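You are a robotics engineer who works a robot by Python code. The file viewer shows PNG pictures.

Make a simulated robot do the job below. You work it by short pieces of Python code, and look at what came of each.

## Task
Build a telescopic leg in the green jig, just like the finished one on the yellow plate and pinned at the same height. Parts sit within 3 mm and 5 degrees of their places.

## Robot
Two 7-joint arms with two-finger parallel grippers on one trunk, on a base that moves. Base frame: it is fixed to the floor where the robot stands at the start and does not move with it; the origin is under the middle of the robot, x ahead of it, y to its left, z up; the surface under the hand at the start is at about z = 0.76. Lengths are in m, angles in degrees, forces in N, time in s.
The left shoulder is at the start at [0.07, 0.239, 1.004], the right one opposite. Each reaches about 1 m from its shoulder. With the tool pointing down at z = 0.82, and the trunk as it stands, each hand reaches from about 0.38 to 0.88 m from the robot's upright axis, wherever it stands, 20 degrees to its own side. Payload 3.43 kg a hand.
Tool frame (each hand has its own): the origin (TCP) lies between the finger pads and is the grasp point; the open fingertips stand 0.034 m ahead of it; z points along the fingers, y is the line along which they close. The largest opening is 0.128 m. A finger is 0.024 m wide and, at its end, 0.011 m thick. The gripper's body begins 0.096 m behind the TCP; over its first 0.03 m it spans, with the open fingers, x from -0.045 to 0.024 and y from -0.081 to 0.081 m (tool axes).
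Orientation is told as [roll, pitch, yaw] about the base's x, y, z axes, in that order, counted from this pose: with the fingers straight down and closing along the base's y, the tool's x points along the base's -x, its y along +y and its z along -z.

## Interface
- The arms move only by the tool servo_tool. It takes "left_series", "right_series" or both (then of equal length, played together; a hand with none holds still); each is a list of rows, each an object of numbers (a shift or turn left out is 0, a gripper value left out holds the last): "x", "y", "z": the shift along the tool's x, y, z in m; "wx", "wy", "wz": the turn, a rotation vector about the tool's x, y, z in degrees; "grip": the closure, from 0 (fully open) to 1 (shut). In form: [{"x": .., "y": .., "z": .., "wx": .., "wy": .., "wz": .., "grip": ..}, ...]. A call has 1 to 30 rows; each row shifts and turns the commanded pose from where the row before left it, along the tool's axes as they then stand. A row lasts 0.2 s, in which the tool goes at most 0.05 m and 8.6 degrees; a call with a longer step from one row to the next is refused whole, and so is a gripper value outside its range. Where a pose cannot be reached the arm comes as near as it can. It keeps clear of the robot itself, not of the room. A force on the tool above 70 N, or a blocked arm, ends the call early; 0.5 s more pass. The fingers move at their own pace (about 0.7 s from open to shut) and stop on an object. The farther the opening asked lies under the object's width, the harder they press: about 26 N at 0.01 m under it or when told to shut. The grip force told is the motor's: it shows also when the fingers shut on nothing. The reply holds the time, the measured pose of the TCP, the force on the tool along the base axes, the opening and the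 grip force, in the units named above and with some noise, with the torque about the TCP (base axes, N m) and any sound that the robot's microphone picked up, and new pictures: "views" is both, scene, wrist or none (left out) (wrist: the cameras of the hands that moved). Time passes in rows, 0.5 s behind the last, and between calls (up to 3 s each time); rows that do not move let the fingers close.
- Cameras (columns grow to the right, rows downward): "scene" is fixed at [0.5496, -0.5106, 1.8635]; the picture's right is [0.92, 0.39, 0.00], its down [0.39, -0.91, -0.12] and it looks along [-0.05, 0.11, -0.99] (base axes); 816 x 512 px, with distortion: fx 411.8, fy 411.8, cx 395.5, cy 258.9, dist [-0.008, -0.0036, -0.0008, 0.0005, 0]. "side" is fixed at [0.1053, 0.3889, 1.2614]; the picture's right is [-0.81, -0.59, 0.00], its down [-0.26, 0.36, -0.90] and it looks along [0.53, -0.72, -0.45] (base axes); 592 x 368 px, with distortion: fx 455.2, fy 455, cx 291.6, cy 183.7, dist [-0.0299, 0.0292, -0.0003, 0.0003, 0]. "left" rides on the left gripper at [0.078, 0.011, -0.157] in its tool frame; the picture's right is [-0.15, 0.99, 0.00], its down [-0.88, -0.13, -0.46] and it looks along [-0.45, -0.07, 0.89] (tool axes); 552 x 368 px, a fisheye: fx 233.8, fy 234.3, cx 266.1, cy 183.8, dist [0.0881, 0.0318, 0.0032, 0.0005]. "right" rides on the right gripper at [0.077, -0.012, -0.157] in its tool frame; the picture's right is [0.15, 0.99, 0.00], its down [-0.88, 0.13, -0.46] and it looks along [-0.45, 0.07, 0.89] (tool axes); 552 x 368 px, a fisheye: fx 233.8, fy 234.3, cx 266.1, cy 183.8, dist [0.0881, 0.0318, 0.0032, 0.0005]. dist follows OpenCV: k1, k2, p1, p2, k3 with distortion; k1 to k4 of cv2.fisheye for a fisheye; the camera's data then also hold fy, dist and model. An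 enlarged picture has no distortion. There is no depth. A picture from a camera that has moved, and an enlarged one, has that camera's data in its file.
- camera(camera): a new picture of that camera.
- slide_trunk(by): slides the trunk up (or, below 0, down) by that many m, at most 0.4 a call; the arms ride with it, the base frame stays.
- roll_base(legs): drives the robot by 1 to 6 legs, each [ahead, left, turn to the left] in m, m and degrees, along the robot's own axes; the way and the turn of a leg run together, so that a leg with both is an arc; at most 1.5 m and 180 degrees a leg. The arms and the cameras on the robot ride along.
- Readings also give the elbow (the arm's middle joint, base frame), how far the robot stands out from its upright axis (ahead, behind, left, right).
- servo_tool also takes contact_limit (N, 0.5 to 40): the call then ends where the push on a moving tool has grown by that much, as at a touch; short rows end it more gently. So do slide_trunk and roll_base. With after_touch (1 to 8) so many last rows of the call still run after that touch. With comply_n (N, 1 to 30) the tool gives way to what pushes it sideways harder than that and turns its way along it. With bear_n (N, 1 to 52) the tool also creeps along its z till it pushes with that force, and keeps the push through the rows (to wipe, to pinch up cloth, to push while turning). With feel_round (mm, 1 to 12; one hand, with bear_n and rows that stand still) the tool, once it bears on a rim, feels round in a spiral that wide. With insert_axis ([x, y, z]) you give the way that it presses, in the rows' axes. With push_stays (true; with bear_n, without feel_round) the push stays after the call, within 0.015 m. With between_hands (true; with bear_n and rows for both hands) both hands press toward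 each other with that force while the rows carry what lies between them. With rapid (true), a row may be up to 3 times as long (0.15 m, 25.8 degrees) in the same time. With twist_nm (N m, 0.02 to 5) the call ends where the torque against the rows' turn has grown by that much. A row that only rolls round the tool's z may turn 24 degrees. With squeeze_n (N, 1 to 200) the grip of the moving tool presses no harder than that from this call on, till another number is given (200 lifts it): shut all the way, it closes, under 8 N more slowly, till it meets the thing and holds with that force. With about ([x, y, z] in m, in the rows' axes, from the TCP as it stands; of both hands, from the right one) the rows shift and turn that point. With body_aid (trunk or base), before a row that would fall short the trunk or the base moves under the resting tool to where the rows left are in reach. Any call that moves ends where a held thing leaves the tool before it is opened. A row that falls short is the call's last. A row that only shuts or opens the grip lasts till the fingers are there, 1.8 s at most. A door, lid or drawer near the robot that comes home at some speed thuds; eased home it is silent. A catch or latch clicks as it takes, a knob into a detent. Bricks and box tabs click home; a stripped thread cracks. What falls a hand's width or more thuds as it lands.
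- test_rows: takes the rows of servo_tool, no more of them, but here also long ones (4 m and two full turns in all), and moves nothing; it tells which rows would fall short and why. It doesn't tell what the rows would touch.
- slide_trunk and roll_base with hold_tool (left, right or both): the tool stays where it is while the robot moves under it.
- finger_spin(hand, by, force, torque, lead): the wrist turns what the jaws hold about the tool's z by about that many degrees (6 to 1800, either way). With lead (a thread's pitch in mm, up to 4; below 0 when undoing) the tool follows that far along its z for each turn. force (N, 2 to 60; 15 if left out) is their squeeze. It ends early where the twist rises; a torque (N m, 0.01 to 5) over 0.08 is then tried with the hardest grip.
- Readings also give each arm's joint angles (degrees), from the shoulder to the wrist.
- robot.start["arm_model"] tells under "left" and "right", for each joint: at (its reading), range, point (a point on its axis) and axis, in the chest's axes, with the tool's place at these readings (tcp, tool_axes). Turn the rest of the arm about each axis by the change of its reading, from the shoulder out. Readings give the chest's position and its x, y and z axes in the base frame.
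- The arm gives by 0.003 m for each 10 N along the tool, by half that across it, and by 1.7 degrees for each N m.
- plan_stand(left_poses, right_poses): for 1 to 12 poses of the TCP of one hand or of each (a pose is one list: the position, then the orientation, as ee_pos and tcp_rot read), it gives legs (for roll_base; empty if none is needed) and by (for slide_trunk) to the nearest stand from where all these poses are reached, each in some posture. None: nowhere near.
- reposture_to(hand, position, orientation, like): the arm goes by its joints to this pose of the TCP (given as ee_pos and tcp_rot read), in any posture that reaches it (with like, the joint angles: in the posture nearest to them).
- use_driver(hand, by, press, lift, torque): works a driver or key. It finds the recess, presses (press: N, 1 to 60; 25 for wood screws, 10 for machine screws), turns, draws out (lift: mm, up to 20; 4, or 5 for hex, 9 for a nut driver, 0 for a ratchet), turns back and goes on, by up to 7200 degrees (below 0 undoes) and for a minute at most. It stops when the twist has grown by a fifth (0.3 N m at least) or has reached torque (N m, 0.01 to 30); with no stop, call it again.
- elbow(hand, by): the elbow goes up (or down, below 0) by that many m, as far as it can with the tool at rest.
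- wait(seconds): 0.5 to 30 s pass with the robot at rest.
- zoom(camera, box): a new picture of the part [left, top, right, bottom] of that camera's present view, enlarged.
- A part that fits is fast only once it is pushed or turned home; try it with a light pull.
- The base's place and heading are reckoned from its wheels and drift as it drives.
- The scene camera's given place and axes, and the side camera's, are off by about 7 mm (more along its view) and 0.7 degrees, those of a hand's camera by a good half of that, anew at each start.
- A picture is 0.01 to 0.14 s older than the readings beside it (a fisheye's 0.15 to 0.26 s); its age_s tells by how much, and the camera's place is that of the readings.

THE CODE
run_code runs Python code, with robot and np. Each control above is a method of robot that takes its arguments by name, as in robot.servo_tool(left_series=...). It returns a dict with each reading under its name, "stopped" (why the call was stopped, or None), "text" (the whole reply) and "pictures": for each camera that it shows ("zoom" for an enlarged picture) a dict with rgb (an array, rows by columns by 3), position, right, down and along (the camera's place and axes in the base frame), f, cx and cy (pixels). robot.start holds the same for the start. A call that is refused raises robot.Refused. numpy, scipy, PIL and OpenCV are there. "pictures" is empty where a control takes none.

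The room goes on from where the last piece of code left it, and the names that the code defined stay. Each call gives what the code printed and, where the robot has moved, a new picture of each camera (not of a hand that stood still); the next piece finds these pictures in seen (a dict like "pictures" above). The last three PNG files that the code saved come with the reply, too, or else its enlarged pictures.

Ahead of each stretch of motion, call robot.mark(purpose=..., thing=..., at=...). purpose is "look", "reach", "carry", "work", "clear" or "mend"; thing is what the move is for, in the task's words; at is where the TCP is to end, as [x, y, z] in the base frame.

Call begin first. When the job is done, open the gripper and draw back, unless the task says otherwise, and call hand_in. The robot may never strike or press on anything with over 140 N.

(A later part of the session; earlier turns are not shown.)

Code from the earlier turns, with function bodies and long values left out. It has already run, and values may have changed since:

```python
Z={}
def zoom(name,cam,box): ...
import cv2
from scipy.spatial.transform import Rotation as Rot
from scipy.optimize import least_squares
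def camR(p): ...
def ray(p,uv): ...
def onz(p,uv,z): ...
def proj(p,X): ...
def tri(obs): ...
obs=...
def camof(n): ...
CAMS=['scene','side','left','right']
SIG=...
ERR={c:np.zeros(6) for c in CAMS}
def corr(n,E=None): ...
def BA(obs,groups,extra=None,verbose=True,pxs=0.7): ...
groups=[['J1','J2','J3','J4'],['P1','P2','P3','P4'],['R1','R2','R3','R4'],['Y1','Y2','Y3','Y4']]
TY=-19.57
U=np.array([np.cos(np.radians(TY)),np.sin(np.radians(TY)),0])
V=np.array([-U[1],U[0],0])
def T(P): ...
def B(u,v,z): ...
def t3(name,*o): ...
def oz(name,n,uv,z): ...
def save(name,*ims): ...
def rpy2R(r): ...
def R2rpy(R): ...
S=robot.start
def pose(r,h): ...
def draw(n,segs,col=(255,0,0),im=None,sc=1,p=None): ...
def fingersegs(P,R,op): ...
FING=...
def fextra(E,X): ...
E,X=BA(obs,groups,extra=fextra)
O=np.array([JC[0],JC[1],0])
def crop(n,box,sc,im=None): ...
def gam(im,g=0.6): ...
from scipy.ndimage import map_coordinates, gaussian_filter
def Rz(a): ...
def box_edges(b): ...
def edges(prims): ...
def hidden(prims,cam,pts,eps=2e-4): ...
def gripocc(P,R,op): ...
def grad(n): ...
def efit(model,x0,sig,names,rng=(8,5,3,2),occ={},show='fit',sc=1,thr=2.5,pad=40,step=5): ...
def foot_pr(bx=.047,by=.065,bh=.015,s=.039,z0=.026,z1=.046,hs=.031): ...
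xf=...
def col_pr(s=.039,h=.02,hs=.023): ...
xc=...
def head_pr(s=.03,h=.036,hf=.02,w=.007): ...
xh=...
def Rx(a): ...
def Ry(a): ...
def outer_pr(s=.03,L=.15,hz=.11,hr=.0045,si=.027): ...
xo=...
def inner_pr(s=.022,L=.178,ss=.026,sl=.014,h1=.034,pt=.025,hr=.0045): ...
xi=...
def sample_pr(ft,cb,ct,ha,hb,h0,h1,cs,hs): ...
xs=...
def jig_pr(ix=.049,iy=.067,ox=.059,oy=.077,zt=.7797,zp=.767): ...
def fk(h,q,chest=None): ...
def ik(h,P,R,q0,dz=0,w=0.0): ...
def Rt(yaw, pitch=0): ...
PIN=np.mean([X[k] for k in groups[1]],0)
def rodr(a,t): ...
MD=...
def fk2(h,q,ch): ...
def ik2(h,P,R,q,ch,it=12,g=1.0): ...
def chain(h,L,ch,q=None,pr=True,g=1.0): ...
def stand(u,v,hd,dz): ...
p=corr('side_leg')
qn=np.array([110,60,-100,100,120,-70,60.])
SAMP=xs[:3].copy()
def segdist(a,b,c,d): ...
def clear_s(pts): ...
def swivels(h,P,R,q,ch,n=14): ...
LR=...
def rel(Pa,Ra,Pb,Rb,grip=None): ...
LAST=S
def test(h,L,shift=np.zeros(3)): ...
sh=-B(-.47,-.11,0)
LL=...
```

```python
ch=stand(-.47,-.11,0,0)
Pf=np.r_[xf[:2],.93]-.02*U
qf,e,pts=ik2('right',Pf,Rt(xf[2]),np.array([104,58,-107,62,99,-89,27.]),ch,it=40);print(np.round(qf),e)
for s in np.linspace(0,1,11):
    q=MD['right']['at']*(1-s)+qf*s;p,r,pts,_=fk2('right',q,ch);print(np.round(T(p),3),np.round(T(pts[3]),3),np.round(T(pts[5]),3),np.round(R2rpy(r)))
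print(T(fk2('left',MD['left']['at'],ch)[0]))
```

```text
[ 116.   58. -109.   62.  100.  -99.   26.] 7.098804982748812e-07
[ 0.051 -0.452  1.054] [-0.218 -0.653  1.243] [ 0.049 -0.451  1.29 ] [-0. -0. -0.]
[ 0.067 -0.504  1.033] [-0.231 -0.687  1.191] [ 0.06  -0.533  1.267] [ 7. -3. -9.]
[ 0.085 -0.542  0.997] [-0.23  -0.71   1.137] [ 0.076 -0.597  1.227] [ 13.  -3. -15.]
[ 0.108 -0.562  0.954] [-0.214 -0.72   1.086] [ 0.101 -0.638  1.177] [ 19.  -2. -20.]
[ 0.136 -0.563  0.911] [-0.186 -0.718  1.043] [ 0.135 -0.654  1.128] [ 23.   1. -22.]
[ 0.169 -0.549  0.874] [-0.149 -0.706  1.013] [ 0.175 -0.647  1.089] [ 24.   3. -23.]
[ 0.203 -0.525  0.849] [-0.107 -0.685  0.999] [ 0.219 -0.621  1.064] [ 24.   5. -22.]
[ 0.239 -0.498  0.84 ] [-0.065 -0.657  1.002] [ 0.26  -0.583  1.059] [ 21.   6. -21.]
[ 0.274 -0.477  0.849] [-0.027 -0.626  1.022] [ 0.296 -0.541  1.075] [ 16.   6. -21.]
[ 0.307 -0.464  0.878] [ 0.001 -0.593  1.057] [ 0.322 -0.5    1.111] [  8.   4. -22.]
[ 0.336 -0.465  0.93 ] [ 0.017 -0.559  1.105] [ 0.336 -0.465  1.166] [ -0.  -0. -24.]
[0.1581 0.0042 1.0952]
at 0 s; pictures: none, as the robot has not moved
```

```python
robot.mark(purpose='reach',thing='blue foot',at=[float(xf[0]),float(xf[1]),0.82])
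LAST=robot.roll_base(legs=[[-0.038,-0.187,0]]);print(LAST['text'])
```

```text
time_s: 2.6
left_ee_pos: [0.5914, -0.2949, 1.0922]
left_tcp_rot: [0.1, 0.0, 0.2]
left_contact_force: [1.0, 0.0, -0.1]
left_torque: [0.0, -0.02, -0.03]
left_opening: 0.1279
left_grip_force: 0.1
left_joint angles: [113.8, -8.4, -73.0, 46.7, 99.2, -115.3, 60.8]
left_elbow: [0.4132, -0.0447, 1.184]
right_ee_pos: [0.3394, -0.6891, 1.0509]
right_tcp_rot: [0.1, 0.2, 0.2]
right_contact_force: [0.3, 1.0, 1.0]
right_torque: [-0.03, 0.0, 0.02]
right_opening: 0.1279
right_grip_force: 0.1
right_joint angles: [12.1, 123.2, 6.5, 112.0, 127.6, -94.4, 21.9]
right_elbow: [0.0143, -0.7869, 1.2451]
trunk travel left (down, up): [-0.484, 0.456]
robot x, y, heading: [-0.0388, -0.1929, 0.2]
stands out: [0.684, 0.299, 0.305, 0.684]
chest position: [-0.0336, -0.1949, 1.0049]
chest axes: [[1.0, 0.0028, -0.0032], [-0.0027, 1.0, 0.0025], [0.0032, -0.0025, 1.0]]
at 3 s; pictures: scene, right, left, side
```

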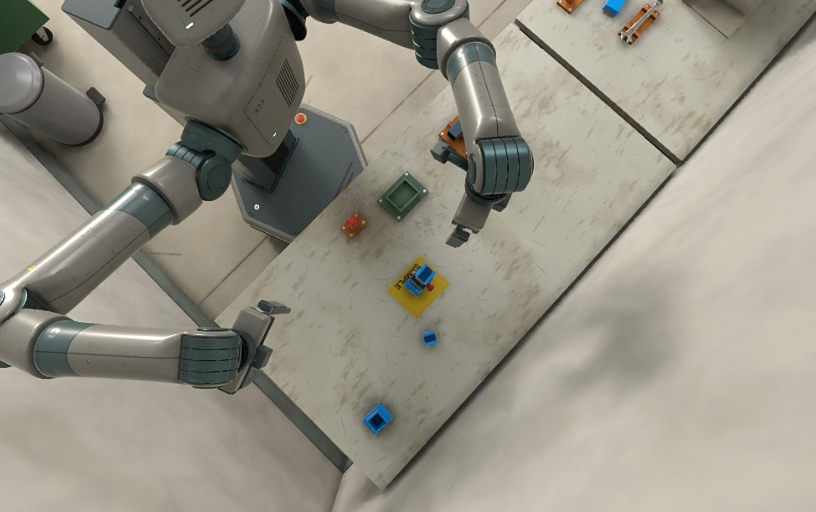

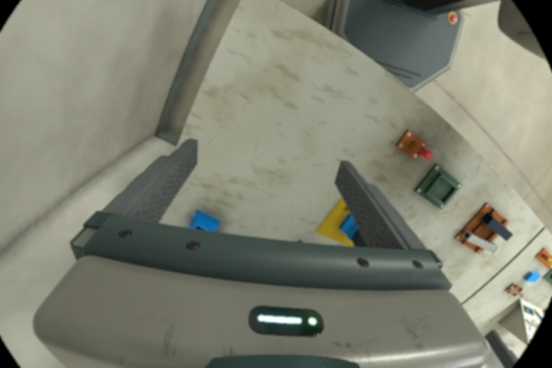

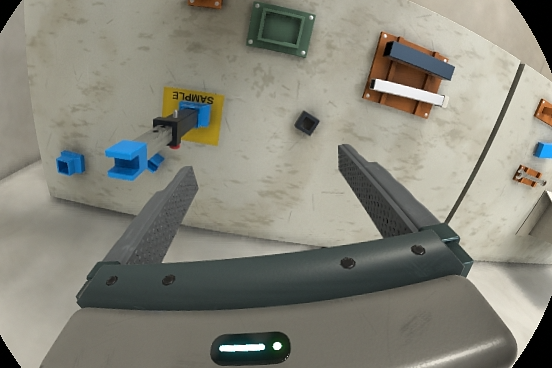

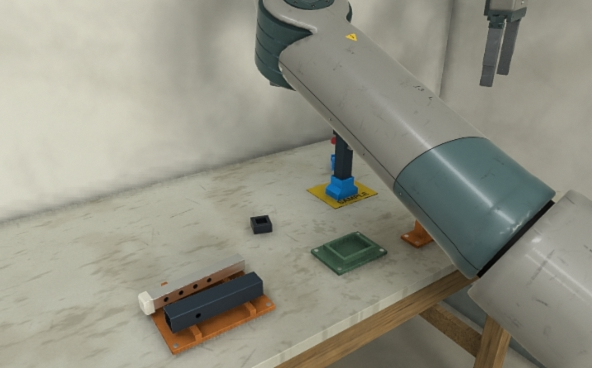

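```python
for h in ['left','right']:
    P,R=pose(LAST,h);p=seen[h];print(p['position'],R.T@(p['position']-P),np.degrees(Rot.from_matrix(camR(p)@camR(S['pictures'][h]).T).as_rotvec()),p['position']-S['pictures'][h]['position'])
print(seen['scene']['position'],seen['side']['position'])
zoom('l_b1','left',[240,0,330,70]);zoom('l_b2','left',[355,25,460,125]);zoom('r_b1','right',[390,122,470,212]);zoom('side_jig','side',[300,215,396,280]);zoom('side_rack2','side',[132,250,282,358]);zoom('l_b3','left',[45,80,230,190])
def screws(n,keys=None,rad=.0045,search=.008):
    p=corr(n);im=Z[n]['rgb'].astype(float);H,Wd=im.shape[:2];out={}
    for k in keys or groups[0]+groups[1]+groups[2]:
        dep=(X[k]-p['position'])@p['along']
        if dep<.05: continue
        q=proj(p,X[k])[0];r=p['f']*rad/dep;w=int(r*(1.6+search/rad))
        if not(r*1.5<q[0]<Wd-r*1.5 and r*1.5<q[1]<H-r*1.5): continue
        a=np.maximum(q.astype(int)-w,0);c=im[a[1]:int(q[1])+w+1,a[0]:int(q[0])+w+1]
        sat=(c.max(-1)-c.min(-1))/(c.max(-1)+1)
        m=((c[...,2]>.62*c[...,0])&(c[...,0]>70)) if k[0]!='J' else ((c[...,0]>.9*c[...,1])&(c[...,0]>np.percentile(c[...,0],35)+35))
        nl,lab,st,cen=cv2.connectedComponentsWithStats(m.astype(np.uint8));best=None
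        for i in range(1,nl):
            x,y,ww,hh,ar=st[i]
            if x==0 or y==0 or x+ww==m.shape[1] or y+hh==m.shape[0]: continue
            if .25*np.pi*r*r<ar<2.2*np.pi*r*r and ar>.6*ww*hh:
                d=np.linalg.norm(cen[i]+a-q)
                if best is None or d<best[0]: best=(d,cen[i]+a)
        if best: out[k]=best[1]
    return out
for n in ['l_b1','l_b2','r_b1','side_jig','side_rack2','l_collar','r_jig']:
    for k,uv in screws(n).items(): print(n,k,np.round(uv,1),np.round((X[k]-onz(corr(n),uv,X[k][2]))*1000,1))
save('a',Z['l_b1']['rgb'],Z['l_b2']['rgb'],Z['r_b1']['rgb']);save('b',Z['side_jig']['rgb'],Z['side_rack2']['rgb'],Z['l_b3']['rgb'])
```

```text
[ 0.516  -0.2832  1.25  ] [ 0.0754  0.0122 -0.1578] [0.1526 0.1112 0.1008] [-0.036  -0.1896  0.0005]
[ 0.2619 -0.7008  1.2064] [ 0.0781 -0.0112 -0.1552] [-0.0491  0.0542  0.1537] [-0.0367 -0.1912 -0.0004]
[ 0.5496 -0.5106  1.8635] [0.1053 0.3889 1.2614]
l_b1 5.18 times; it has an f, cx and cy of its own (552, 552, 3)
l_b2 3.31 times; it has an f, cx and cy of its own (552, 552, 3)
r_b1 4.66 times; it has an f, cx and cy of its own (552, 552, 3)
side_jig 5.71 times; it has an f, cx and cy of its own (373, 592, 3)
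side_rack2 3.42 times; it has an f, cx and cy of its own (373, 592, 3)
l_b3 2.16 times; it has an f, cx and cy of its own (552, 552, 3)
l_b1 J1 [424.9 169.3] [-0.6  0.4  0. ]
l_b1 J2 [366.5 416.7] [-0.7  0.4  0. ]
l_b1 J3 [ 69.5 347.3] [-0.9  0.4  0. ]
l_b1 J4 [105.4  88.1] [-0.8  0.3  0. ]
l_b2 R2 [298.6 468.6] [-0.9  0.4  0. ]
l_b2 R3 [ 55.4 414.7] [-0.8  0.5  0. ]
l_b2 R4 [154.2 155.6] [-0.8  0.4  0. ]
r_b1 J1 [449.1 385.9] [2.3 5.  0. ]
r_b1 J2 [326.3 496.4] [1.7 4.9 0. ]
r_b1 J3 [172.7 409.8] [1.4 4.5 0. ]
r_b1 J4 [291.4 290.2] [1.5 4.7 0. ]
r_b1 P1 [205.1 171.1] [2.3 4.3 0. ]
r_b1 P2 [152.4 229.6] [1.4 4.4 0. ]
r_b1 P3 [ 67.7 179.1] [1.  4.3 0. ]
r_b1 P4 [118.1 119.5] [1.2 4.4 0. ]
side_jig J1 [246.9 307.5] [0.1 0.1 0. ]
side_jig J2 [114.  201.1] [-0.3  0.2  0. ]
side_jig J4 [488. 200.] [-0.2  0.2  0. ]
side_rack2 R1 [188.  328.9] [-0.3 -0.2  0. ]
side_rack2 R4 [507.4 185.4] [-0.2  0.1  0. ]
l_collar J1 [338.7 101.1] [0.1 0.  0. ]
l_collar J2 [331.3 244.6] [0.2 0.1 0. ]
l_collar J3 [153.6 204.7] [ 0. -0.  0.]
l_collar J4 [146.6  54.1] [ 0.  -0.1  0. ]
r_jig J1 [446.8 381.5] [0.2 0.3 0. ]
r_jig J2 [350.9 489.5] [0.  0.2 0. ]
r_jig J3 [195.  404.2] [ 0.2 -0.1  0. ]
r_jig J4 [285.2 286. ] [0.2 0.1 0. ]
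r_jig P1 [183.7 169.6] [0.1 0.1 0. ]
r_jig P2 [145.3 226.3] [-0.1  0.1  0. ]
r_jig P3 [ 57.8 175.3] [-0.   0.1  0. ]
r_jig P4 [ 95.  115.9] [0.  0.1 0. ]
at 3 s; pictures: a.png, b.png
```

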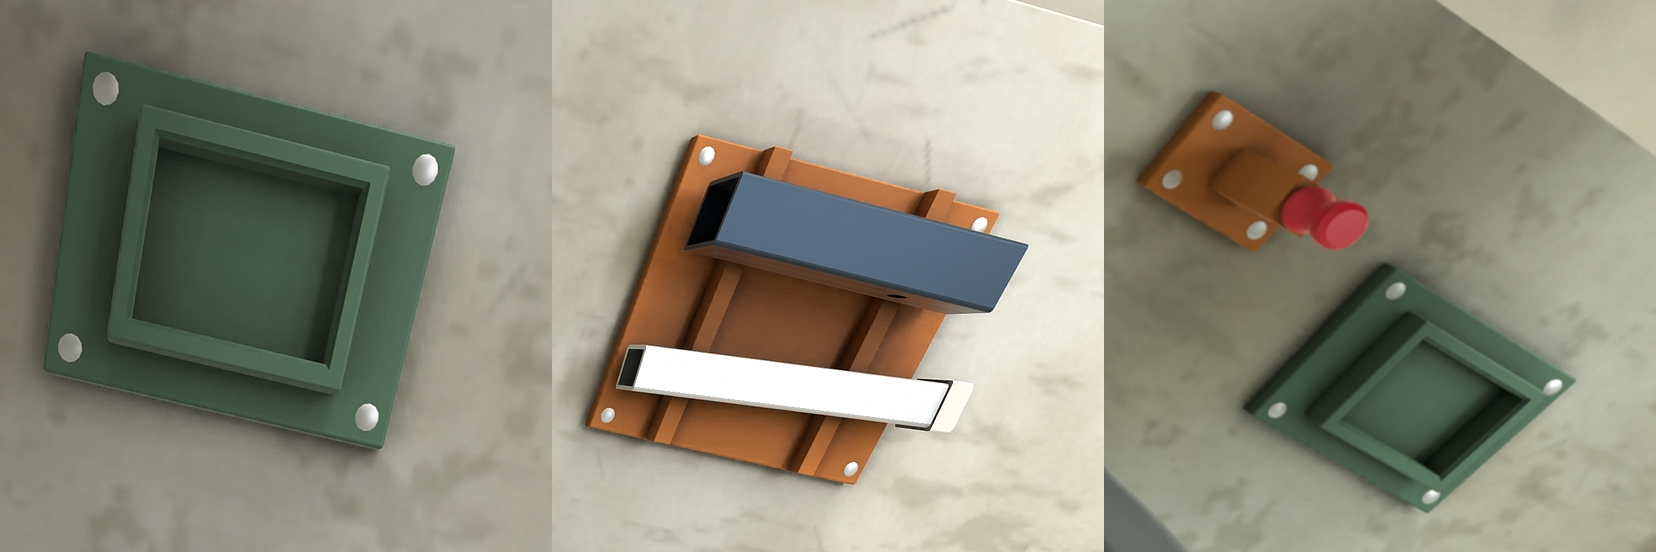

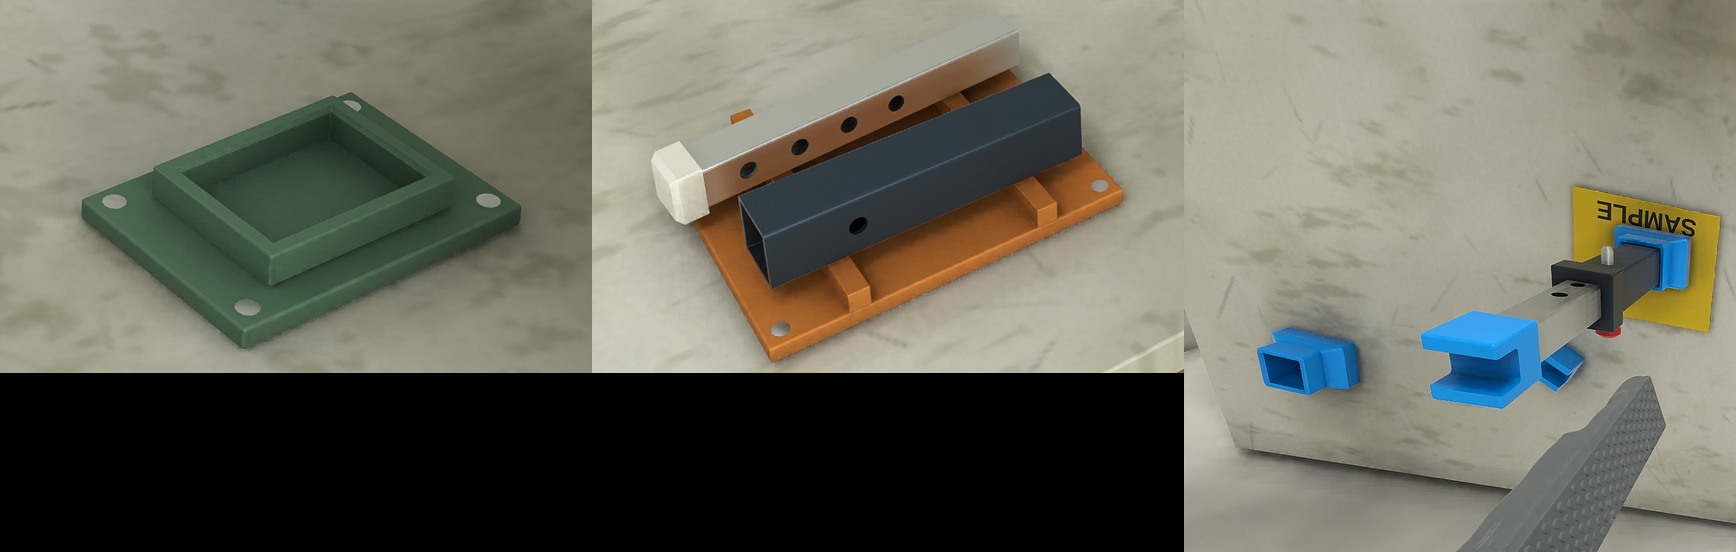

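```python
def orth(M): u,s,vt=np.linalg.svd(M);return u@vt
NOM={'left':(np.array([.078,.011,-.157]),orth(np.array([[-.1455,-.8805,-.4515],[.9893,-.1285,-.0675],[.0013,-.4563,.8897]]))),
     'right':(np.array([.077,-.012,-.157]),orth(np.array([[.1455,-.8805,-.4515],[.9893,.1285,.0675],[-.0013,-.4563,.8897]])))}
def pert(P,R,e): return P+R@e[:3],R@Rot.from_rotvec(np.radians(e[3:])).as_matrix()
STN={};PS={}
def station(key,h,r,names,drift=True):
    P,R=pose(r,h);p=Z[names[0]];Rc=camR(p)@NOM[h][1].T;Pc=p['position']-Rc@NOM[h][0]
    Pm=(P+Pc)/2;Rm=orth(R+Rc)
    STN[key]=dict(h=h,read=(Pm,Rm),drift=drift,pose=toW(Pm,Rm) if drift else (Pm,Rm),op=r[h+'_opening'])
    for n in names: PS[n]=key
DR=np.zeros(3);DC=np.array([.44,-.24,0])
def toW(P,R,D=None):
    D=DR if D is None else D;return Rz(D[2])@(P-DC)+DC+[D[0],D[1],0],Rz(D[2])@R
def toF(P,R): return Rz(-DR[2])@(P-DC-[DR[0],DR[1],0])+DC,Rz(-DR[2])@R
station('L0','left',S,[n for n in Z if n.startswith('l_') and not n.startswith('l_b')],False)
station('R0','right',S,[n for n in Z if n.startswith('r_') and n!='r_b1'],False)
station('L1','left',LAST,['l_b1','l_b2','l_b3']);station('R1','right',LAST,['r_b1'])
def corr(n,E=None,SP=None):
    p=dict(Z[n]);c=camof(n);e=(E or ERR)[c]
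    if c in NOM:
        P,R=SP[PS[n]] if SP and PS[n] in SP else STN[PS[n]]['pose'];P0,R0_=P+R@NOM[c][0],R@NOM[c][1]
    else:
        if '_R' not in Z[n]: Z[n]['_R']=camR(p)
        P0,R0_=np.array(p['position']),Z[n]['_R']
    p['position'],R2=pert(P0,R0_,e);p['right'],p['down'],p['along']=R2.T;p['Rc']=R2
    return p
def proj(p,X_):
    X_=np.atleast_2d(X_); c=(X_-p['position'])@(p['Rc'] if 'Rc' in p else camR(p))
    return np.c_[p['cx']+p['f']*c[:,0]/c[:,2],p['cy']+p.get('fy',p['f'])*c[:,1]/c[:,2]]
def addscrews(n,skip=()):
    got=screws(n)
    for k,uv in got.items():
        if k not in skip: obs[k]=[o for o in obs[k] if o[0]!=n]+[(n,tuple(uv))]
    return list(got)
def BA2(verbose=True):
    global DR
    keys=list(obs);sk=list(STN);byn={}
    for i,k in enumerate(keys):
        if k not in X: X[k]=tri([(corr(n),uv) for n,uv in obs[k]])[0]
        for n,uv in obs[k]: byn.setdefault(n,[]).append((i,uv))
    byn={n:(np.array([i for i,_ in l]),np.array([u for _,u in l])) for n,l in byn.items()}
    names=set(byn)|set(f[0] for f in FING);ns=27+6*len(sk)
    def unpack(v): return {c:v[6*i:6*i+6] for i,c in enumerate(CAMS)},v[24:27],{k:pert(*STN[k]['pose'],v[27+6*i:33+6*i]) for i,k in enumerate(sk)},v[ns:].reshape(-1,3)
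    def res(v):
        E,D,SP,XX=unpack(v);C={n:corr(n,E,SP) for n in names};r=[]
        for n,(I,uv) in byn.items(): r.append((proj(C[n],XX[I])-uv).ravel()/max(.5,1.2e-4*C[n]['f']/np.linalg.norm(XX[I[0]]-C[n]['position'])))
        for c in CAMS: r.append(E[c]/SIG[c])
        r.append(D/[.004,.004,.3])
        for g in groups:
            zs=XX[[keys.index(k) for k in g],2];r.append((zs-zs.mean())/.0001)
        zs=XX[[keys.index(k) for k in groups[0]+groups[1]+groups[2]],2];r.append((zs-zs.mean())/.0003)
        for n,k,t,uv in FING:
            P,R=SP[k];r.append((proj(C[n],P+R@np.array(t))[0]-uv)/3.)
        for k in sk:
            P,R=toW(*STN[k]['read'],D) if STN[k]['drift'] else STN[k]['read']
            r+=[(SP[k][0]-P)/.0009,np.degrees(Rot.from_matrix(SP[k][1]@R.T).as_rotvec())/.1]
        return np.concatenate(r)
    v0=np.r_[np.concatenate([ERR[c] for c in CAMS]),DR,np.zeros(6*len(sk)),np.array([X[k] for k in keys]).ravel()]
    s=least_squares(res,v0,loss='soft_l1',f_scale=2,x_scale='jac',max_nfev=15)
    E,DR,SP,XX=unpack(s.x);ERR.update(E);X.update(dict(zip(keys,XX)))
    for k in sk: STN[k]['pose']=SP[k]
    if verbose:
        for c in CAMS: print(c,np.round(E[c][:3]*1000,1),np.round(E[c][3:],2))
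        print('drift',DR,'cost',s.cost,'jig',np.mean([X[k] for k in groups[0]],0))
        for k in sk:
            P,R=toW(*STN[k]['read']) if STN[k]['drift'] else STN[k]['read'];print(k,np.round((SP[k][0]-P)*1000,1),np.round(np.degrees(Rot.from_matrix(SP[k][1]@R.T).as_rotvec()),2))
        for n,(I,uv) in byn.items():
            e=np.linalg.norm(proj(corr(n),XX[I])-uv,axis=1)
            if e.max()>1.2: print(' big',n,[keys[i] for i in I],np.round(e,1))
for n in ['l_b1','l_b2','side_jig','side_rack2','l_collar','r_jig','l_rack','r_rack','sc_jig','sc_rack']: addscrews(n)
addscrews('r_b1',skip=['P1'])
BA2()
```

```text
scene [-9.4  7.7  6.1] [-0.1  -0.15 -1.1 ]
side [-3.  -0.1  1.2] [-0.32  0.01 -0.15]
left [ 1.  -2.4  3.8] [0.14 0.04 0.15]
right [-0.8  0.6 -1.8] [-0.32 -0.36 -0.07]
drift [ 0.0002  0.0022 -0.0527] cost 30.80741373459334 jig [ 0.4387 -0.2415  0.767 ]
L0 [-0.4 -0.2 -0.5] [ 0.04 -0.03 -0.02]
R0 [0.4 0.3 0.1] [ 0.    0.01 -0.  ]
L1 [-0.6 -0.7  0.4] [-0.03  0.05 -0.01]
R1 [0.6 0.9 0. ] [ 0.02 -0.04 -0.01]
at 3 s; pictures: none, as the robot has not moved
```

```python
def refit_frame():
    global O,TY,U,V,PIN
    JC=np.mean([X[k] for k in groups[0]],0);O=np.array([JC[0],JC[1],0])
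    d=(X['J1']-X['J4']+X['J2']-X['J3']+X['R1']-X['R4']+X['R2']-X['R3']);TY=np.degrees(np.arctan2(d[1],d[0]))-90
    U=Rz(TY)[:,0];V=Rz(TY)[:,1];PIN=np.mean([X[k] for k in groups[1]],0)
refit_frame();print(O,TY)
xf=efit(lambda x:(x[:3],Rz(x[3]),foot_pr(.046,.064,.015,.038,.025,.046,.0305)),[xf[0],xf[1],.76,xf[2]],[.005,.005,.002,3],['sc_foot','side_foot','l_b3'],rng=(4,3,2),show='a');print('foot',xf)
xo=efit(lambda x:(x[:3],Rz(x[3])@Rx(-90),outer_pr(*x[4:])),xo,[.005]*3+[3]+[.002]*4,['sc_rack','l_rack','r_rack','side_rack2','l_b2'],rng=(3,2,2),show=None);print('outer',xo,T(xo[:3]))
xi=efit(lambda x:(x[:3],Rz(x[3])@Rx(90),inner_pr(*x[4:])),xi,[.005]*3+[3]+[.002]*7,['sc_rack','l_rack','r_rack','side_rack2','l_b2'],rng=(3,2,2),show=None);print('inner',xi,T(xi[:3]))
for uv in [(232,294),(270,283),(440,210),(465,203)]: oz('rail','side_rack2',uv,.7772)
t3('jig floor corner3',('side_jig',(333,133)),('l_b1',(156,296)))
t3('jig floor corner1',('sc_jig',(359,150)),('l_b1',(360,198)),('l_collar',(298,117)))
t3('jig plate top',('side_jig',(245,331)),('l_b1',(454,149)))
t3('jig plate top2',('side_jig',(82,202)),('l_b1',(383,449)))
p=corr('side_jig');Pc=onz(p,(245,331),.766);d=ray(p,(245,349));print('plate bottom',(p['position']+d*np.linalg.norm((Pc-p['position'])[:2])/np.linalg.norm(d[:2]))[2])
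def onaxis(n,uv,c):
    p=corr(n);d=ray(p,uv);t=((c-p['position'])[:2]@d[:2])/(d[:2]@d[:2]);Q=p['position']+d*t;return Q[2],np.linalg.norm((Q-c)[:2])
for nm,uv in [('top',(418,70)),('rimL',(389,80)),('rimR',(446,83)),('waistL',(394,106)),('waistR',(433,108)),('botL',(384,121)),('botR',(439,127))]: print(nm,onaxis('side_pin',uv,PIN))
for uv in [(351,120),(442,208),(450,192),(428,216)]: oz('spin','sc_sample',uv,.884)
save('b',crop('side_pin',[360,50,480,170],5),crop('r_b1',[160,170,280,270],6))
```

```text
[ 0.4387 -0.2415  0.    ] -19.538589384154662
foot [  0.6189  -0.8019   0.7574 -23.9672]
outer [  0.4932  -0.0441   0.792  -19.4931   0.0293   0.1498   0.11     0.0043] [-0.0147  0.2043  0.792 ]
inner [  0.6038   0.0978   0.788  -14.698    0.0216   0.1804   0.0248   0.0143   0.0348   0.025    0.0043] [0.0422 0.375  0.788 ]
rail [0.51   0.0909 0.7772] T [-44.  337.1 777.2]
rail [0.5019 0.0772 0.7772] T [-47.1 321.6 777.2]
rail [0.4736 0.0021 0.7772] T [-48.6 241.3 777.2]
rail [ 0.4676 -0.0079  0.7772] T [-50.9 229.8 777.2]
jig floor corner3 [ 0.4447 -0.271   0.7753] T [ 15.5 -25.8 775.3] [0.6 0.6]
jig floor corner1 [ 0.4284 -0.205   0.771 ] T [-21.9  30.9 771. ] [1.2 1.6 0.4]
jig plate top [ 0.4193 -0.1729  0.7658] T [-41.2  58.2 765.8] [0.5 0.5]
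jig plate top2 [ 0.4975 -0.1999  0.7654] T [ 41.5  58.9 765.4] [0.4 0.4]
plate bottom 0.7591983029290683
top (np.float64(0.8305297565888083), np.float64(0.0001534172457092845))
rimL (np.float64(0.8251083201093922), np.float64(0.008887512133122465))
rimR (np.float64(0.8273581809522211), np.float64(0.009322036479870387))
waistL (np.float64(0.8155120216967353), np.float64(0.006046660773032533))
waistR (np.float64(0.8171278096819811), np.float64(0.006474183272863142))
botL (np.float64(0.8091833687355372), np.float64(0.00853593149868229))
botR (np.float64(0.8103039057559333), np.float64(0.009335605614891338))
spin [ 0.5463 -0.4279  0.884 ] T [ 163.8 -139.7  884. ]
spin [ 0.6068 -0.45    0.884 ] T [ 228.1 -140.2  884. ]
spin [ 0.6073 -0.4408  0.884 ] T [ 225.5 -131.4  884. ]
spin [ 0.6019 -0.4566  0.884 ] T [ 225.8 -148.1  884. ]
at 3 s; pictures: a.png, b.png
```

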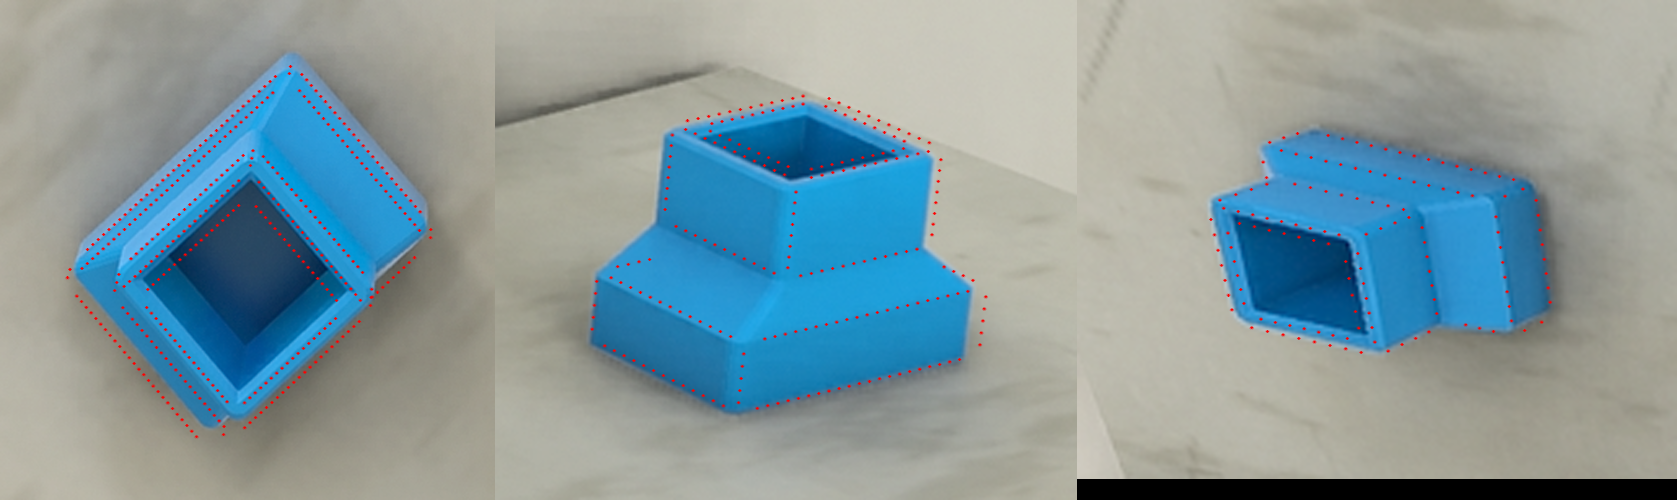

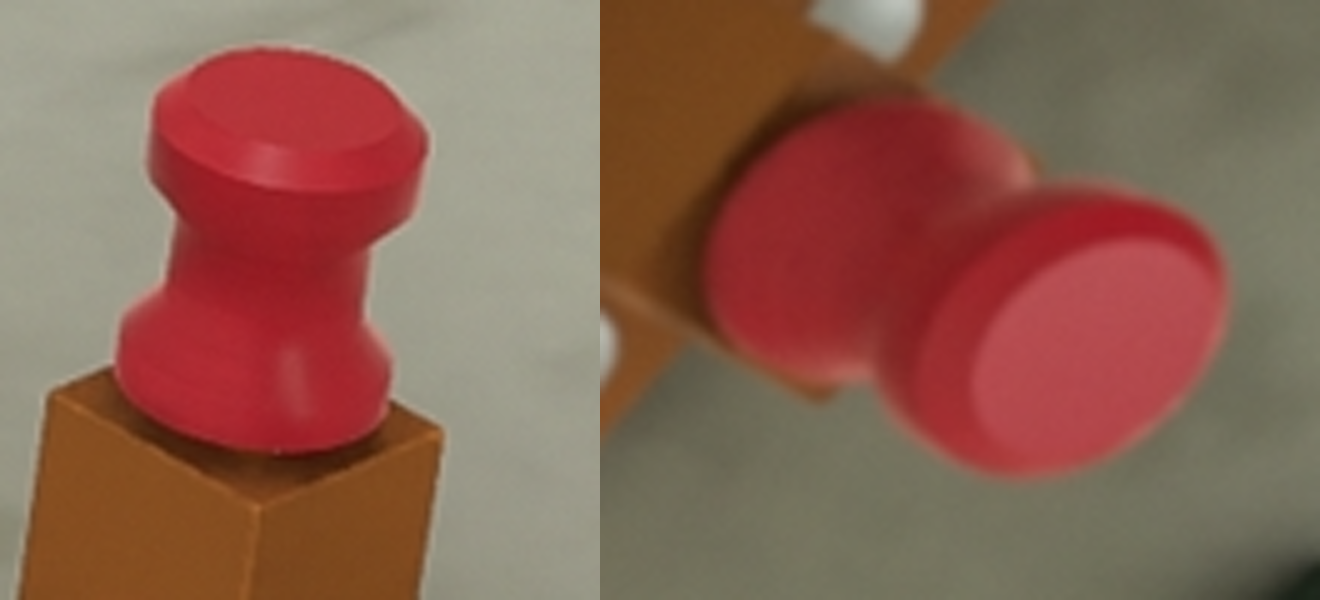

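```python
def mark(p,t,at): robot.mark(purpose=p,thing=t,at=[float(a) for a in at])
def brief(r,hs=('left','right')):
    print('t',r['time_s'],'stopped',r['stopped'],{k:v for k,v in r.items() if k not in S and k!='pictures'})
    for h in hs:
        P,R=toW(*pose(r,h));print(h,'T',np.round(T(P)*1000,1),'rpy',np.round(R2rpy(R),1),'F',r[h+'_contact_force'],'Tq',r[h+'_torque'],'op',r[h+'_opening'],'gf',r[h+'_grip_force'],'q',r[h+'_joint angles'],'elb',np.round(T(r[h+'_elbow']),2))
mark('reach','blue foot',[xf[0],xf[1],.821])
Pf,Rf=toF(np.array([.617,-.800,.91]),Rt(xf[3]))
try:
    LAST=robot.reposture_to(hand='right',position=Pf.tolist(),orientation=R2rpy(Rf).tolist(),like=[112,58,-108,60,100,-97,25]);brief(LAST)
except robot.Refused as e: print('refused',e)
```

```text
t 8.6 stopped None {}
left T [ 161.2    3.  1092.2] rpy [0.  0.  0.1] F [0.4, 0.0, -0.4] Tq [0.02, 0.02, -0.01] op 0.1279 gf 0.0 q [113.9, -8.3, -73.1, 47.2, 99.5, -115.2, 61.1] elb [-0.09  0.18  1.18]
right T [ 356.1 -466.6  909.9] rpy [  0.    0.2 -24. ] F [-0.5, 0.1, -0.2] Tq [-0.02, 0.03, -0.02] op 0.1279 gf 0.0 q [110.4, 56.7, -102.4, 57.7, 96.7, -99.8, 24.5] elb [ 0.03 -0.55  1.09]
at 9 s; pictures: scene, right, side
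```

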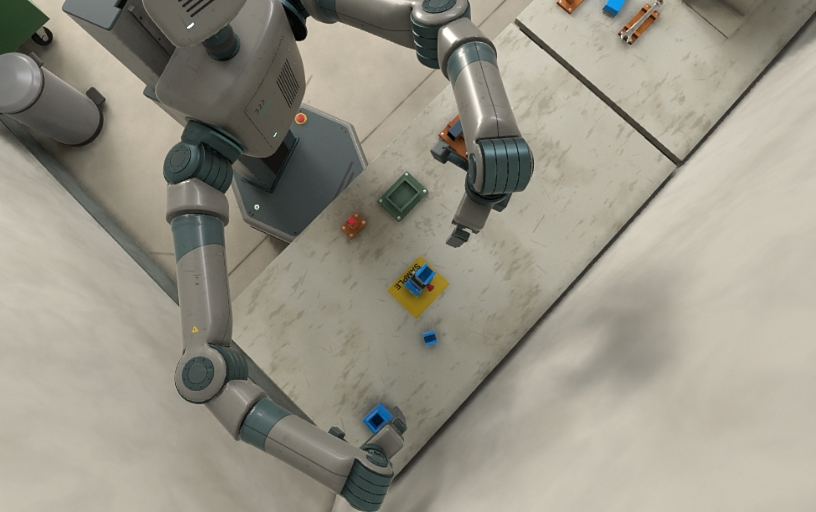

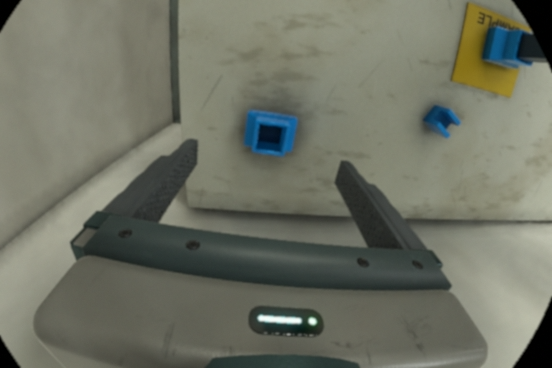

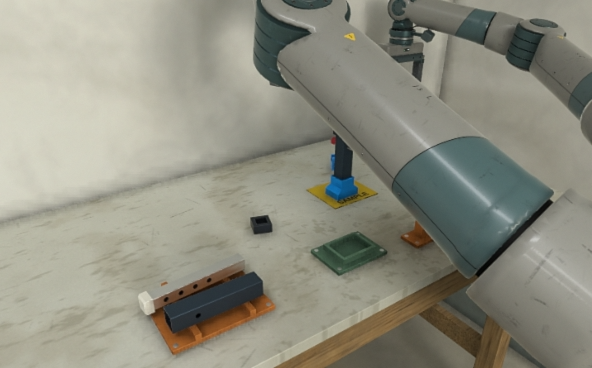

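```python
zoom('r_c1','right',[226,88,316,178]);zoom('r_c2','right',[415,0,552,145])
station('R2','right',LAST,['r_c1','r_c2'])
CMD={'right':toW(Pf,Rf),'left':STN['L1']['pose']}
STN['R2']['pose']=((STN['R2']['pose'][0]+CMD['right'][0])/2,orth(STN['R2']['pose'][1]+CMD['right'][1]))
x=efit(lambda x:(x[:3],Rz(x[3]),foot_pr(*x[4:])),[.618,-.800,.7595,xf[3],.046,.064,.015,.038,.025,.046,.0305],[.005,.005,.0005,3]+[.001]*7,['r_c1'],rng=(8,5,3,2),show='a');print('foot',x)
print(proj(corr('r_c2'),[X['Y2'],X['Y3'],X['Y4']]))
save('b',Z['r_c2']['rgb'])
```

```text
r_c1 5.82 times; it has an f, cx and cy of its own (552, 552, 3)
r_c2 1.20 times; it has an f, cx and cy of its own (552, 552, 3)
foot [  0.6172  -0.799    0.7595 -23.9579   0.0461   0.0638   0.0151   0.0358   0.025    0.049    0.0301]
[[349.0165 461.8091]
 [220.7646 451.4343]
 [292.2492 293.2179]]
at 9 s; pictures: a.png, b.png
```

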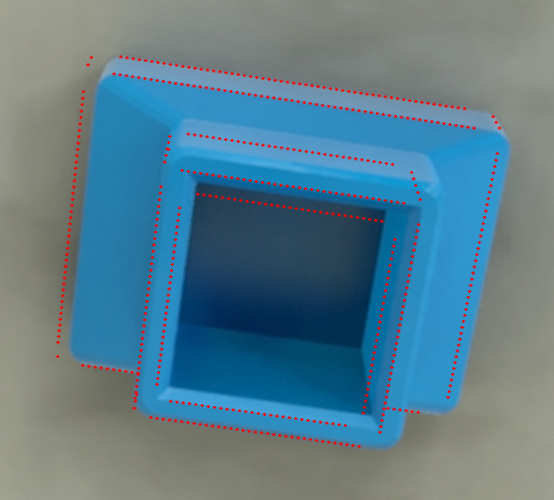

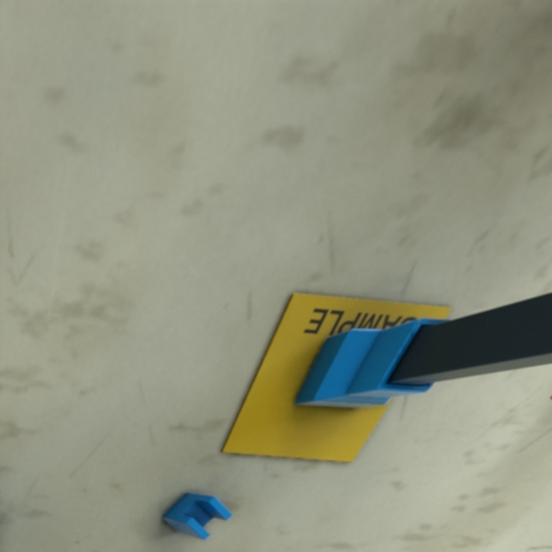

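```python
def coarse(model,x0,names,axes,span=.004,n=17,occ={}):
    x0=np.array(x0,float);P,R,pr=model(x0);Ee=edges(pr);dat=[]
    for nm in names:
        p=corr(nm);t=np.linspace(.1,.9,14);pts=(Ee[:,None,0]+(Ee[:,None,1]-Ee[:,None,0])*t[None,:,None]).reshape(-1,3)
        dq=proj(p,Ee[:,1]@R.T+P)-proj(p,Ee[:,0]@R.T+P);L=np.linalg.norm(dq,axis=1);nr=np.repeat(np.c_[-dq[:,1],dq[:,0]]/(L[:,None]+1e-9),14,0);w=np.repeat(L,14)
        ok=~hidden(pr,R.T@(p['position']-P),pts)
        for Po,Ro,po in occ.get(nm,[]): ok&=~hidden(po,Ro.T@(p['position']-Po),(pts@R.T+P-Po)@Ro)
        im=gaussian_filter(grad(nm),(1,1,0));gy,gx=np.gradient(im,axis=(0,1));dat.append((p,pts[ok],nr[ok],w[ok],gx,gy))
    best=(-1,None)
    for d in np.stack(np.meshgrid(*[np.linspace(-span,span,n)]*len(axes)),-1).reshape(-1,len(axes)):
        x=x0.copy();x[axes]+=d;P,R,_=model(x);s=0
        for p,pts,nr,w,gx,gy in dat:
            q=np.round(proj(p,pts@R.T+P)).astype(int);ok=(q[:,0]>=0)&(q[:,0]<gx.shape[1])&(q[:,1]>=0)&(q[:,1]<gx.shape[0]);q=q[ok]
            g=np.linalg.norm(gx[q[:,1],q[:,0]]*nr[ok,:1]+gy[q[:,1],q[:,0]]*nr[ok,1:],axis=1);s+=(np.minimum(g,12)*w[ok]).sum()
        if s>best[0]: best=(s,x)
    return best[1]
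mf=lambda x:(x[:3],Rz(x[3]),foot_pr(*x[4:]))
x=coarse(mf,[.618,-.799,.7595,xf[3],.046,.064,.015,.038,.025,.046,.0305],['r_c1'],[0,1])
x=efit(mf,x,[.005,.005,.0001,3]+[.0003]*7,['r_c1'],rng=(3,2),show='a');print('foot',x);xf=x
def path(P0,Ra,way,vmax=.045,wmax=8.0,blend=.04,n=None,nmin=3):
    """way: list of (P,R) or (P,R,blend); rounded corners, eased ends"""
    Ps=[np.array(P0)]+[np.array(w[0]) for w in way];Rs=[Ra]+[w[1] for w in way];bl=[w[2] if len(w)>2 else blend for w in way]
    rv=[Rot.from_matrix(Rs[i+1]@Rs[i].T).as_rotvec() for i in range(len(way))]
    Ld=[np.linalg.norm(Ps[i+1]-Ps[i]) for i in range(len(way))]
    L=np.array([max(Ld[i]/vmax,np.degrees(np.linalg.norm(rv[i]))/wmax,1e-6) for i in range(len(way))]);c=np.r_[0,np.cumsum(L)]
    hw=[0]+[min(bl[i]/vmax,L[i]*(1 if i==0 else .5),L[i+1]*(1 if i==len(way)-2 else .5)) for i in range(len(way)-1)]+[0]
    def ramp(s,i):
        d=s-c[i];w=hw[i]
        return max(d,0) if (w<1e-9 or abs(d)>=w) else (d+w)**2/(4*w)
    def at(s):
        P=Ps[0].copy();R=Rs[0]
        for i in range(len(way)):
            f=(ramp(s,i)-ramp(s,i+1))/L[i];P=P+f*(Ps[i+1]-Ps[i]);R=Rot.from_rotvec(f*rv[i]).as_matrix()@R
        return P,R
    def prof(m): k=np.arange(m);return np.minimum(1,np.minimum((k+1)/2.2,(m-k)/2.8))
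    m=nmin
    while prof(m).sum()/prof(m).max()<c[-1]: m+=1
    if n: m=max(m,n)
    v=prof(m);return [at(s) for s in np.cumsum(v)/v.sum()*c[-1]]
GRIP={'left':0.,'right':0.}
def gr(op): return 1-op/.128
def mkrows(h,poses,grip=None,gspan=(0,.7)):
    P,R=CMD[h];rows=[];m=len(poses)
    for i,(Pb,Rb) in enumerate(poses):
        g=None
        if grip is not None:
            f=np.clip(((i+1)/m-gspan[0])/(gspan[1]-gspan[0]),0,1)
            if f>0: g=GRIP[h]+(grip-GRIP[h])*f
        rows.append(rel(P,R,Pb,Rb,g));P,R=Pb,Rb
    return rows
def play(ser,**kw):
    """ser: hand -> rows; keeps CMD"""
    global LAST
    m=max(len(s) for s in ser.values());ser={h:s+[{'x':0.}]*(m-len(s)) for h,s in ser.items()}
    LAST=robot.servo_tool(**{h+'_series':s for h,s in ser.items()},**kw)
    for h,s in ser.items():
        P,R=CMD[h]
        for r in s:
            P,R=pert(P,R,np.array([r.get(k,0) for k in('x','y','z','wx','wy','wz')]))
            if 'grip' in r: GRIP[h]=r['grip']
        CMD[h]=(P,R);Pm,Rm=toW(*pose(LAST,h))
        print(h,'rows',m,'meas-cmd mm',np.round((Pm-P)@Rz(TY)*1000,1),'deg',np.round(np.degrees(Rot.from_matrix(Rm@R.T).as_rotvec())@Rz(TY),2))
    brief(LAST,list(ser));extra=[l for l in LAST['text'].split('\n') if l.split(':')[0] not in S];print(extra)
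    return LAST
def testp(h,poses):
    rows=mkrows(h,poses[:30]);print(h,len(poses),robot.test_rows(**{h+'_series':rows})['text'])
Pg=np.r_[xf[:2],.7595+.027+.034];Rg=Rt(xf[3])
test('right',[(Pg,Rg),(Pg+[0,0,.05],Rg),(B(.03,-.3,.93),Rt(TY)),(B(0,0,.93),Rt(TY)),(B(0,0,.826),Rt(TY)),(B(0,0,.92),Rt(TY)),(B(0,-.3,.95),Rt(TY+110,-45)),(np.r_[PIN[:2],.835],Rt(TY+110,-45))])
```

```text
foot [  0.6179  -0.7974   0.7595 -24.0178   0.046    0.0638   0.0151   0.0381   0.025    0.0452   0.03  ]
right every row is in reach
at 9 s; pictures: scene, side, a.png
```

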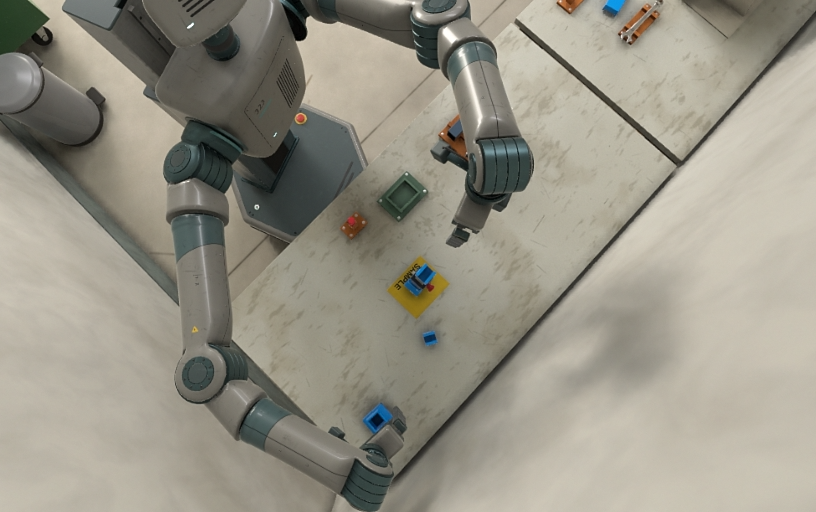

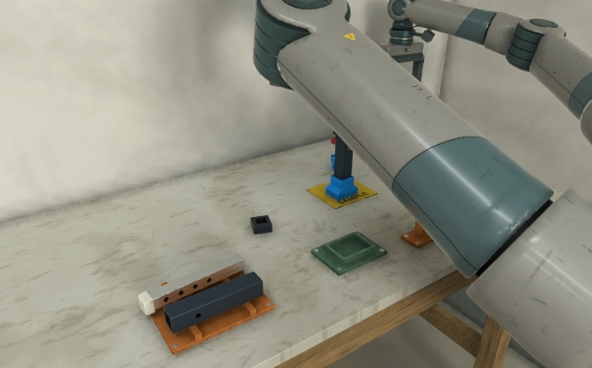

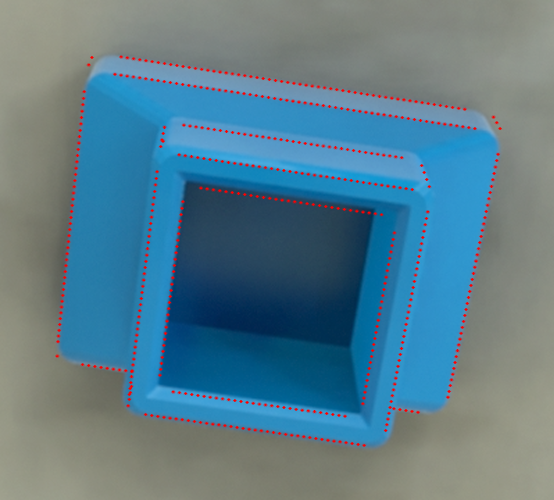

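```python
Ro=Rt(xo[3]+90,58);Po=xo[:3]+Rz(xo[3])@[0,.098,0]-Ro[:,2]*.014
Ppre=Po-Ro[:,2]*.03+[0,0,.05]
pl=path(*CMD['left'],[(Ppre,Ro)]);pr_=path(*CMD['right'],[(Pg,Rg)],n=len(pl)-5)
rr=mkrows('right',pr_,gr(.06),(0,.9))+[{'x':0.}]
rl=mkrows('left',pl,gr(.052))
rr+=[{'x':0.,'grip':1.0}]
print(len(rl),len(rr))
mark('reach','blue foot',Pg)
play({'left':rl,'right':rr})
```

```text
13 10
left rows 13 meas-cmd mm [ 0.5 -0.  -0.2] deg [-0.   -0.32 -0.15]
right rows 13 meas-cmd mm [-0.2  0.   0.8] deg [0.12 0.19 0.06]
t 12.1 stopped None {"left joints allow a turn about the tool's z of": [290.0, -90.0], "right joints allow a turn about the tool's z of": [140.0, -190.0]}
left T [-14.3 339.6 865.1] rpy [-0.6 58.  69.8] F [-0.5, 0.5, -0.3] Tq [0.03, 0.01, -0.01] op 0.0533 gf 0.0 q [82.9, 57.7, -80.7, 85.1, 143.4, -85.1, 95.9] elb [-0.36  0.55  0.98]
right T [ 354.5 -463.9  821.3] rpy [  0.1   0.2 -24. ] F [0.7, -0.7, 0.1] Tq [-0.03, 0.01, 0.0] op 0.039 gf 26.0 q [102.1, 59.4, -102.2, 62.3, 96.4, -91.3, 26.5] elb [ 0.03 -0.56  1.05]
["left joints allow a turn about the tool's z of: [290.0, -90.0]", "right joints allow a turn about the tool's z of: [140.0, -190.0]"]
at 12 s; pictures: scene, right, left, side
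```

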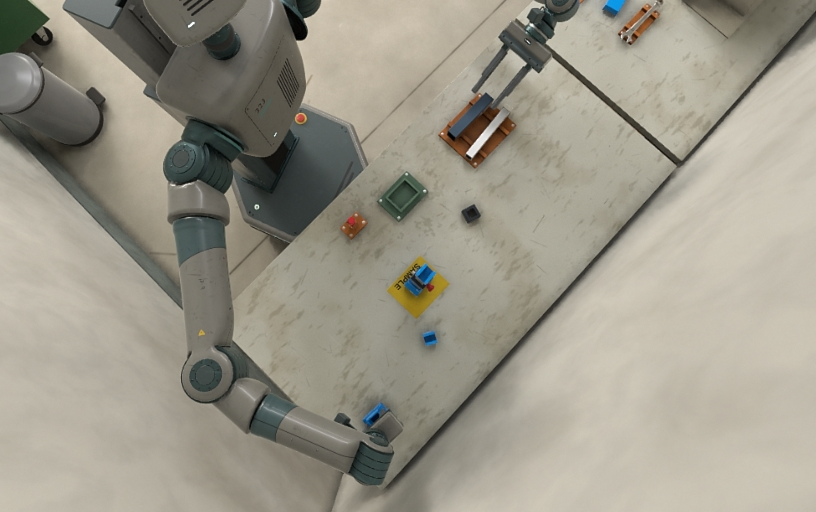

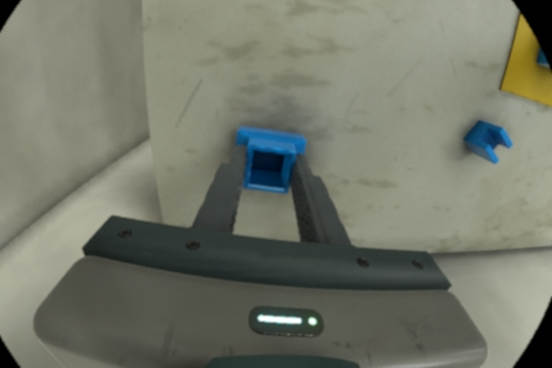

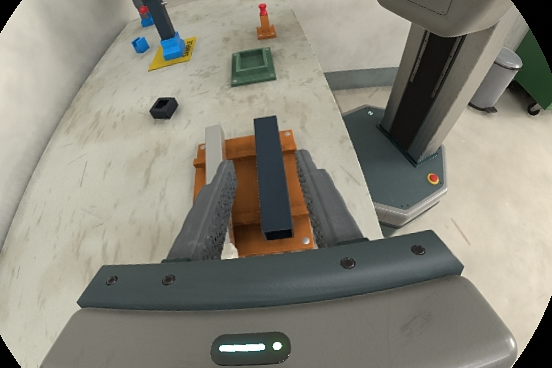

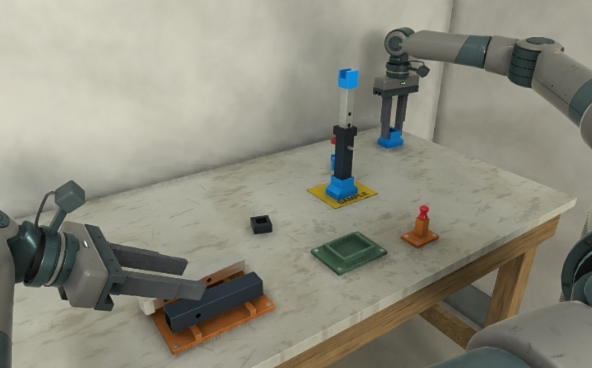

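```python
Rj=Rt(TY);P0=CMD['right'][0]
ps=path(*CMD['right'],[(P0+[0,0,.05],CMD['right'][1],.04),(B(.05,-.27,.905),Rj,.1),(B(.004,-.015,.895),Rj,.03),(B(0,0,.85),Rj)])
mark('carry','blue foot',B(0,0,.827))
play({'right':mkrows('right',ps)})
zoom('r_d1','right',[205,85,335,215]);zoom('side_d1','side',[300,200,396,280]);zoom('l_d1','left',[220,15,295,95]);zoom('l_d2','left',[185,105,335,255])
station('R3','right',LAST,['r_d1']);station('L2','left',LAST,['l_d1','l_d2'])
save('a',Z['r_d1']['rgb'],Z['side_d1']['rgb']);save('b',Z['l_d1']['rgb'],Z['l_d2']['rgb'])
```

```text
right rows 18 meas-cmd mm [  30.  -162.5   51.9] deg [-0.3  -0.1   0.09]
t 15.2 stopped stopped in row 13 (right hand): the held thing left the tool; the commanded pose is now the measured one {"right joints allow a turn about the tool's z of": [80.0, -270.0], 'stopped in row 13 (right hand)': 'the held thing left the tool; the commanded pose is now the measured one'}
right T [  30.  -162.5  901.9] rpy [ -0.3  -0.1 -19.5] F [-0.4, -0.1, 0.6] Tq [-0.01, -0.01, 0.02] op 0.0 gf 19.9 q [115.8, 48.6, -97.5, 128.6, 110.4, -89.2, 98.2] elb [ 0.04 -0.5   1.13]
["right joints allow a turn about the tool's z of: [80.0, -270.0]", 'stopped in row 13 (right hand): the held thing left the tool; the commanded pose is now the measured one']
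r_d1 3.98 times; it has an f, cx and cy of its own (552, 552, 3)
side_d1 4.65 times; it has an f, cx and cy of its own (373, 592, 3)
l_d1 5.42 times; it has an f, cx and cy of its own (552, 552, 3)
l_d2 3.49 times; it has an f, cx and cy of its own (552, 552, 3)
at 15 s; pictures: scene, right, side, a.png, b.png
```

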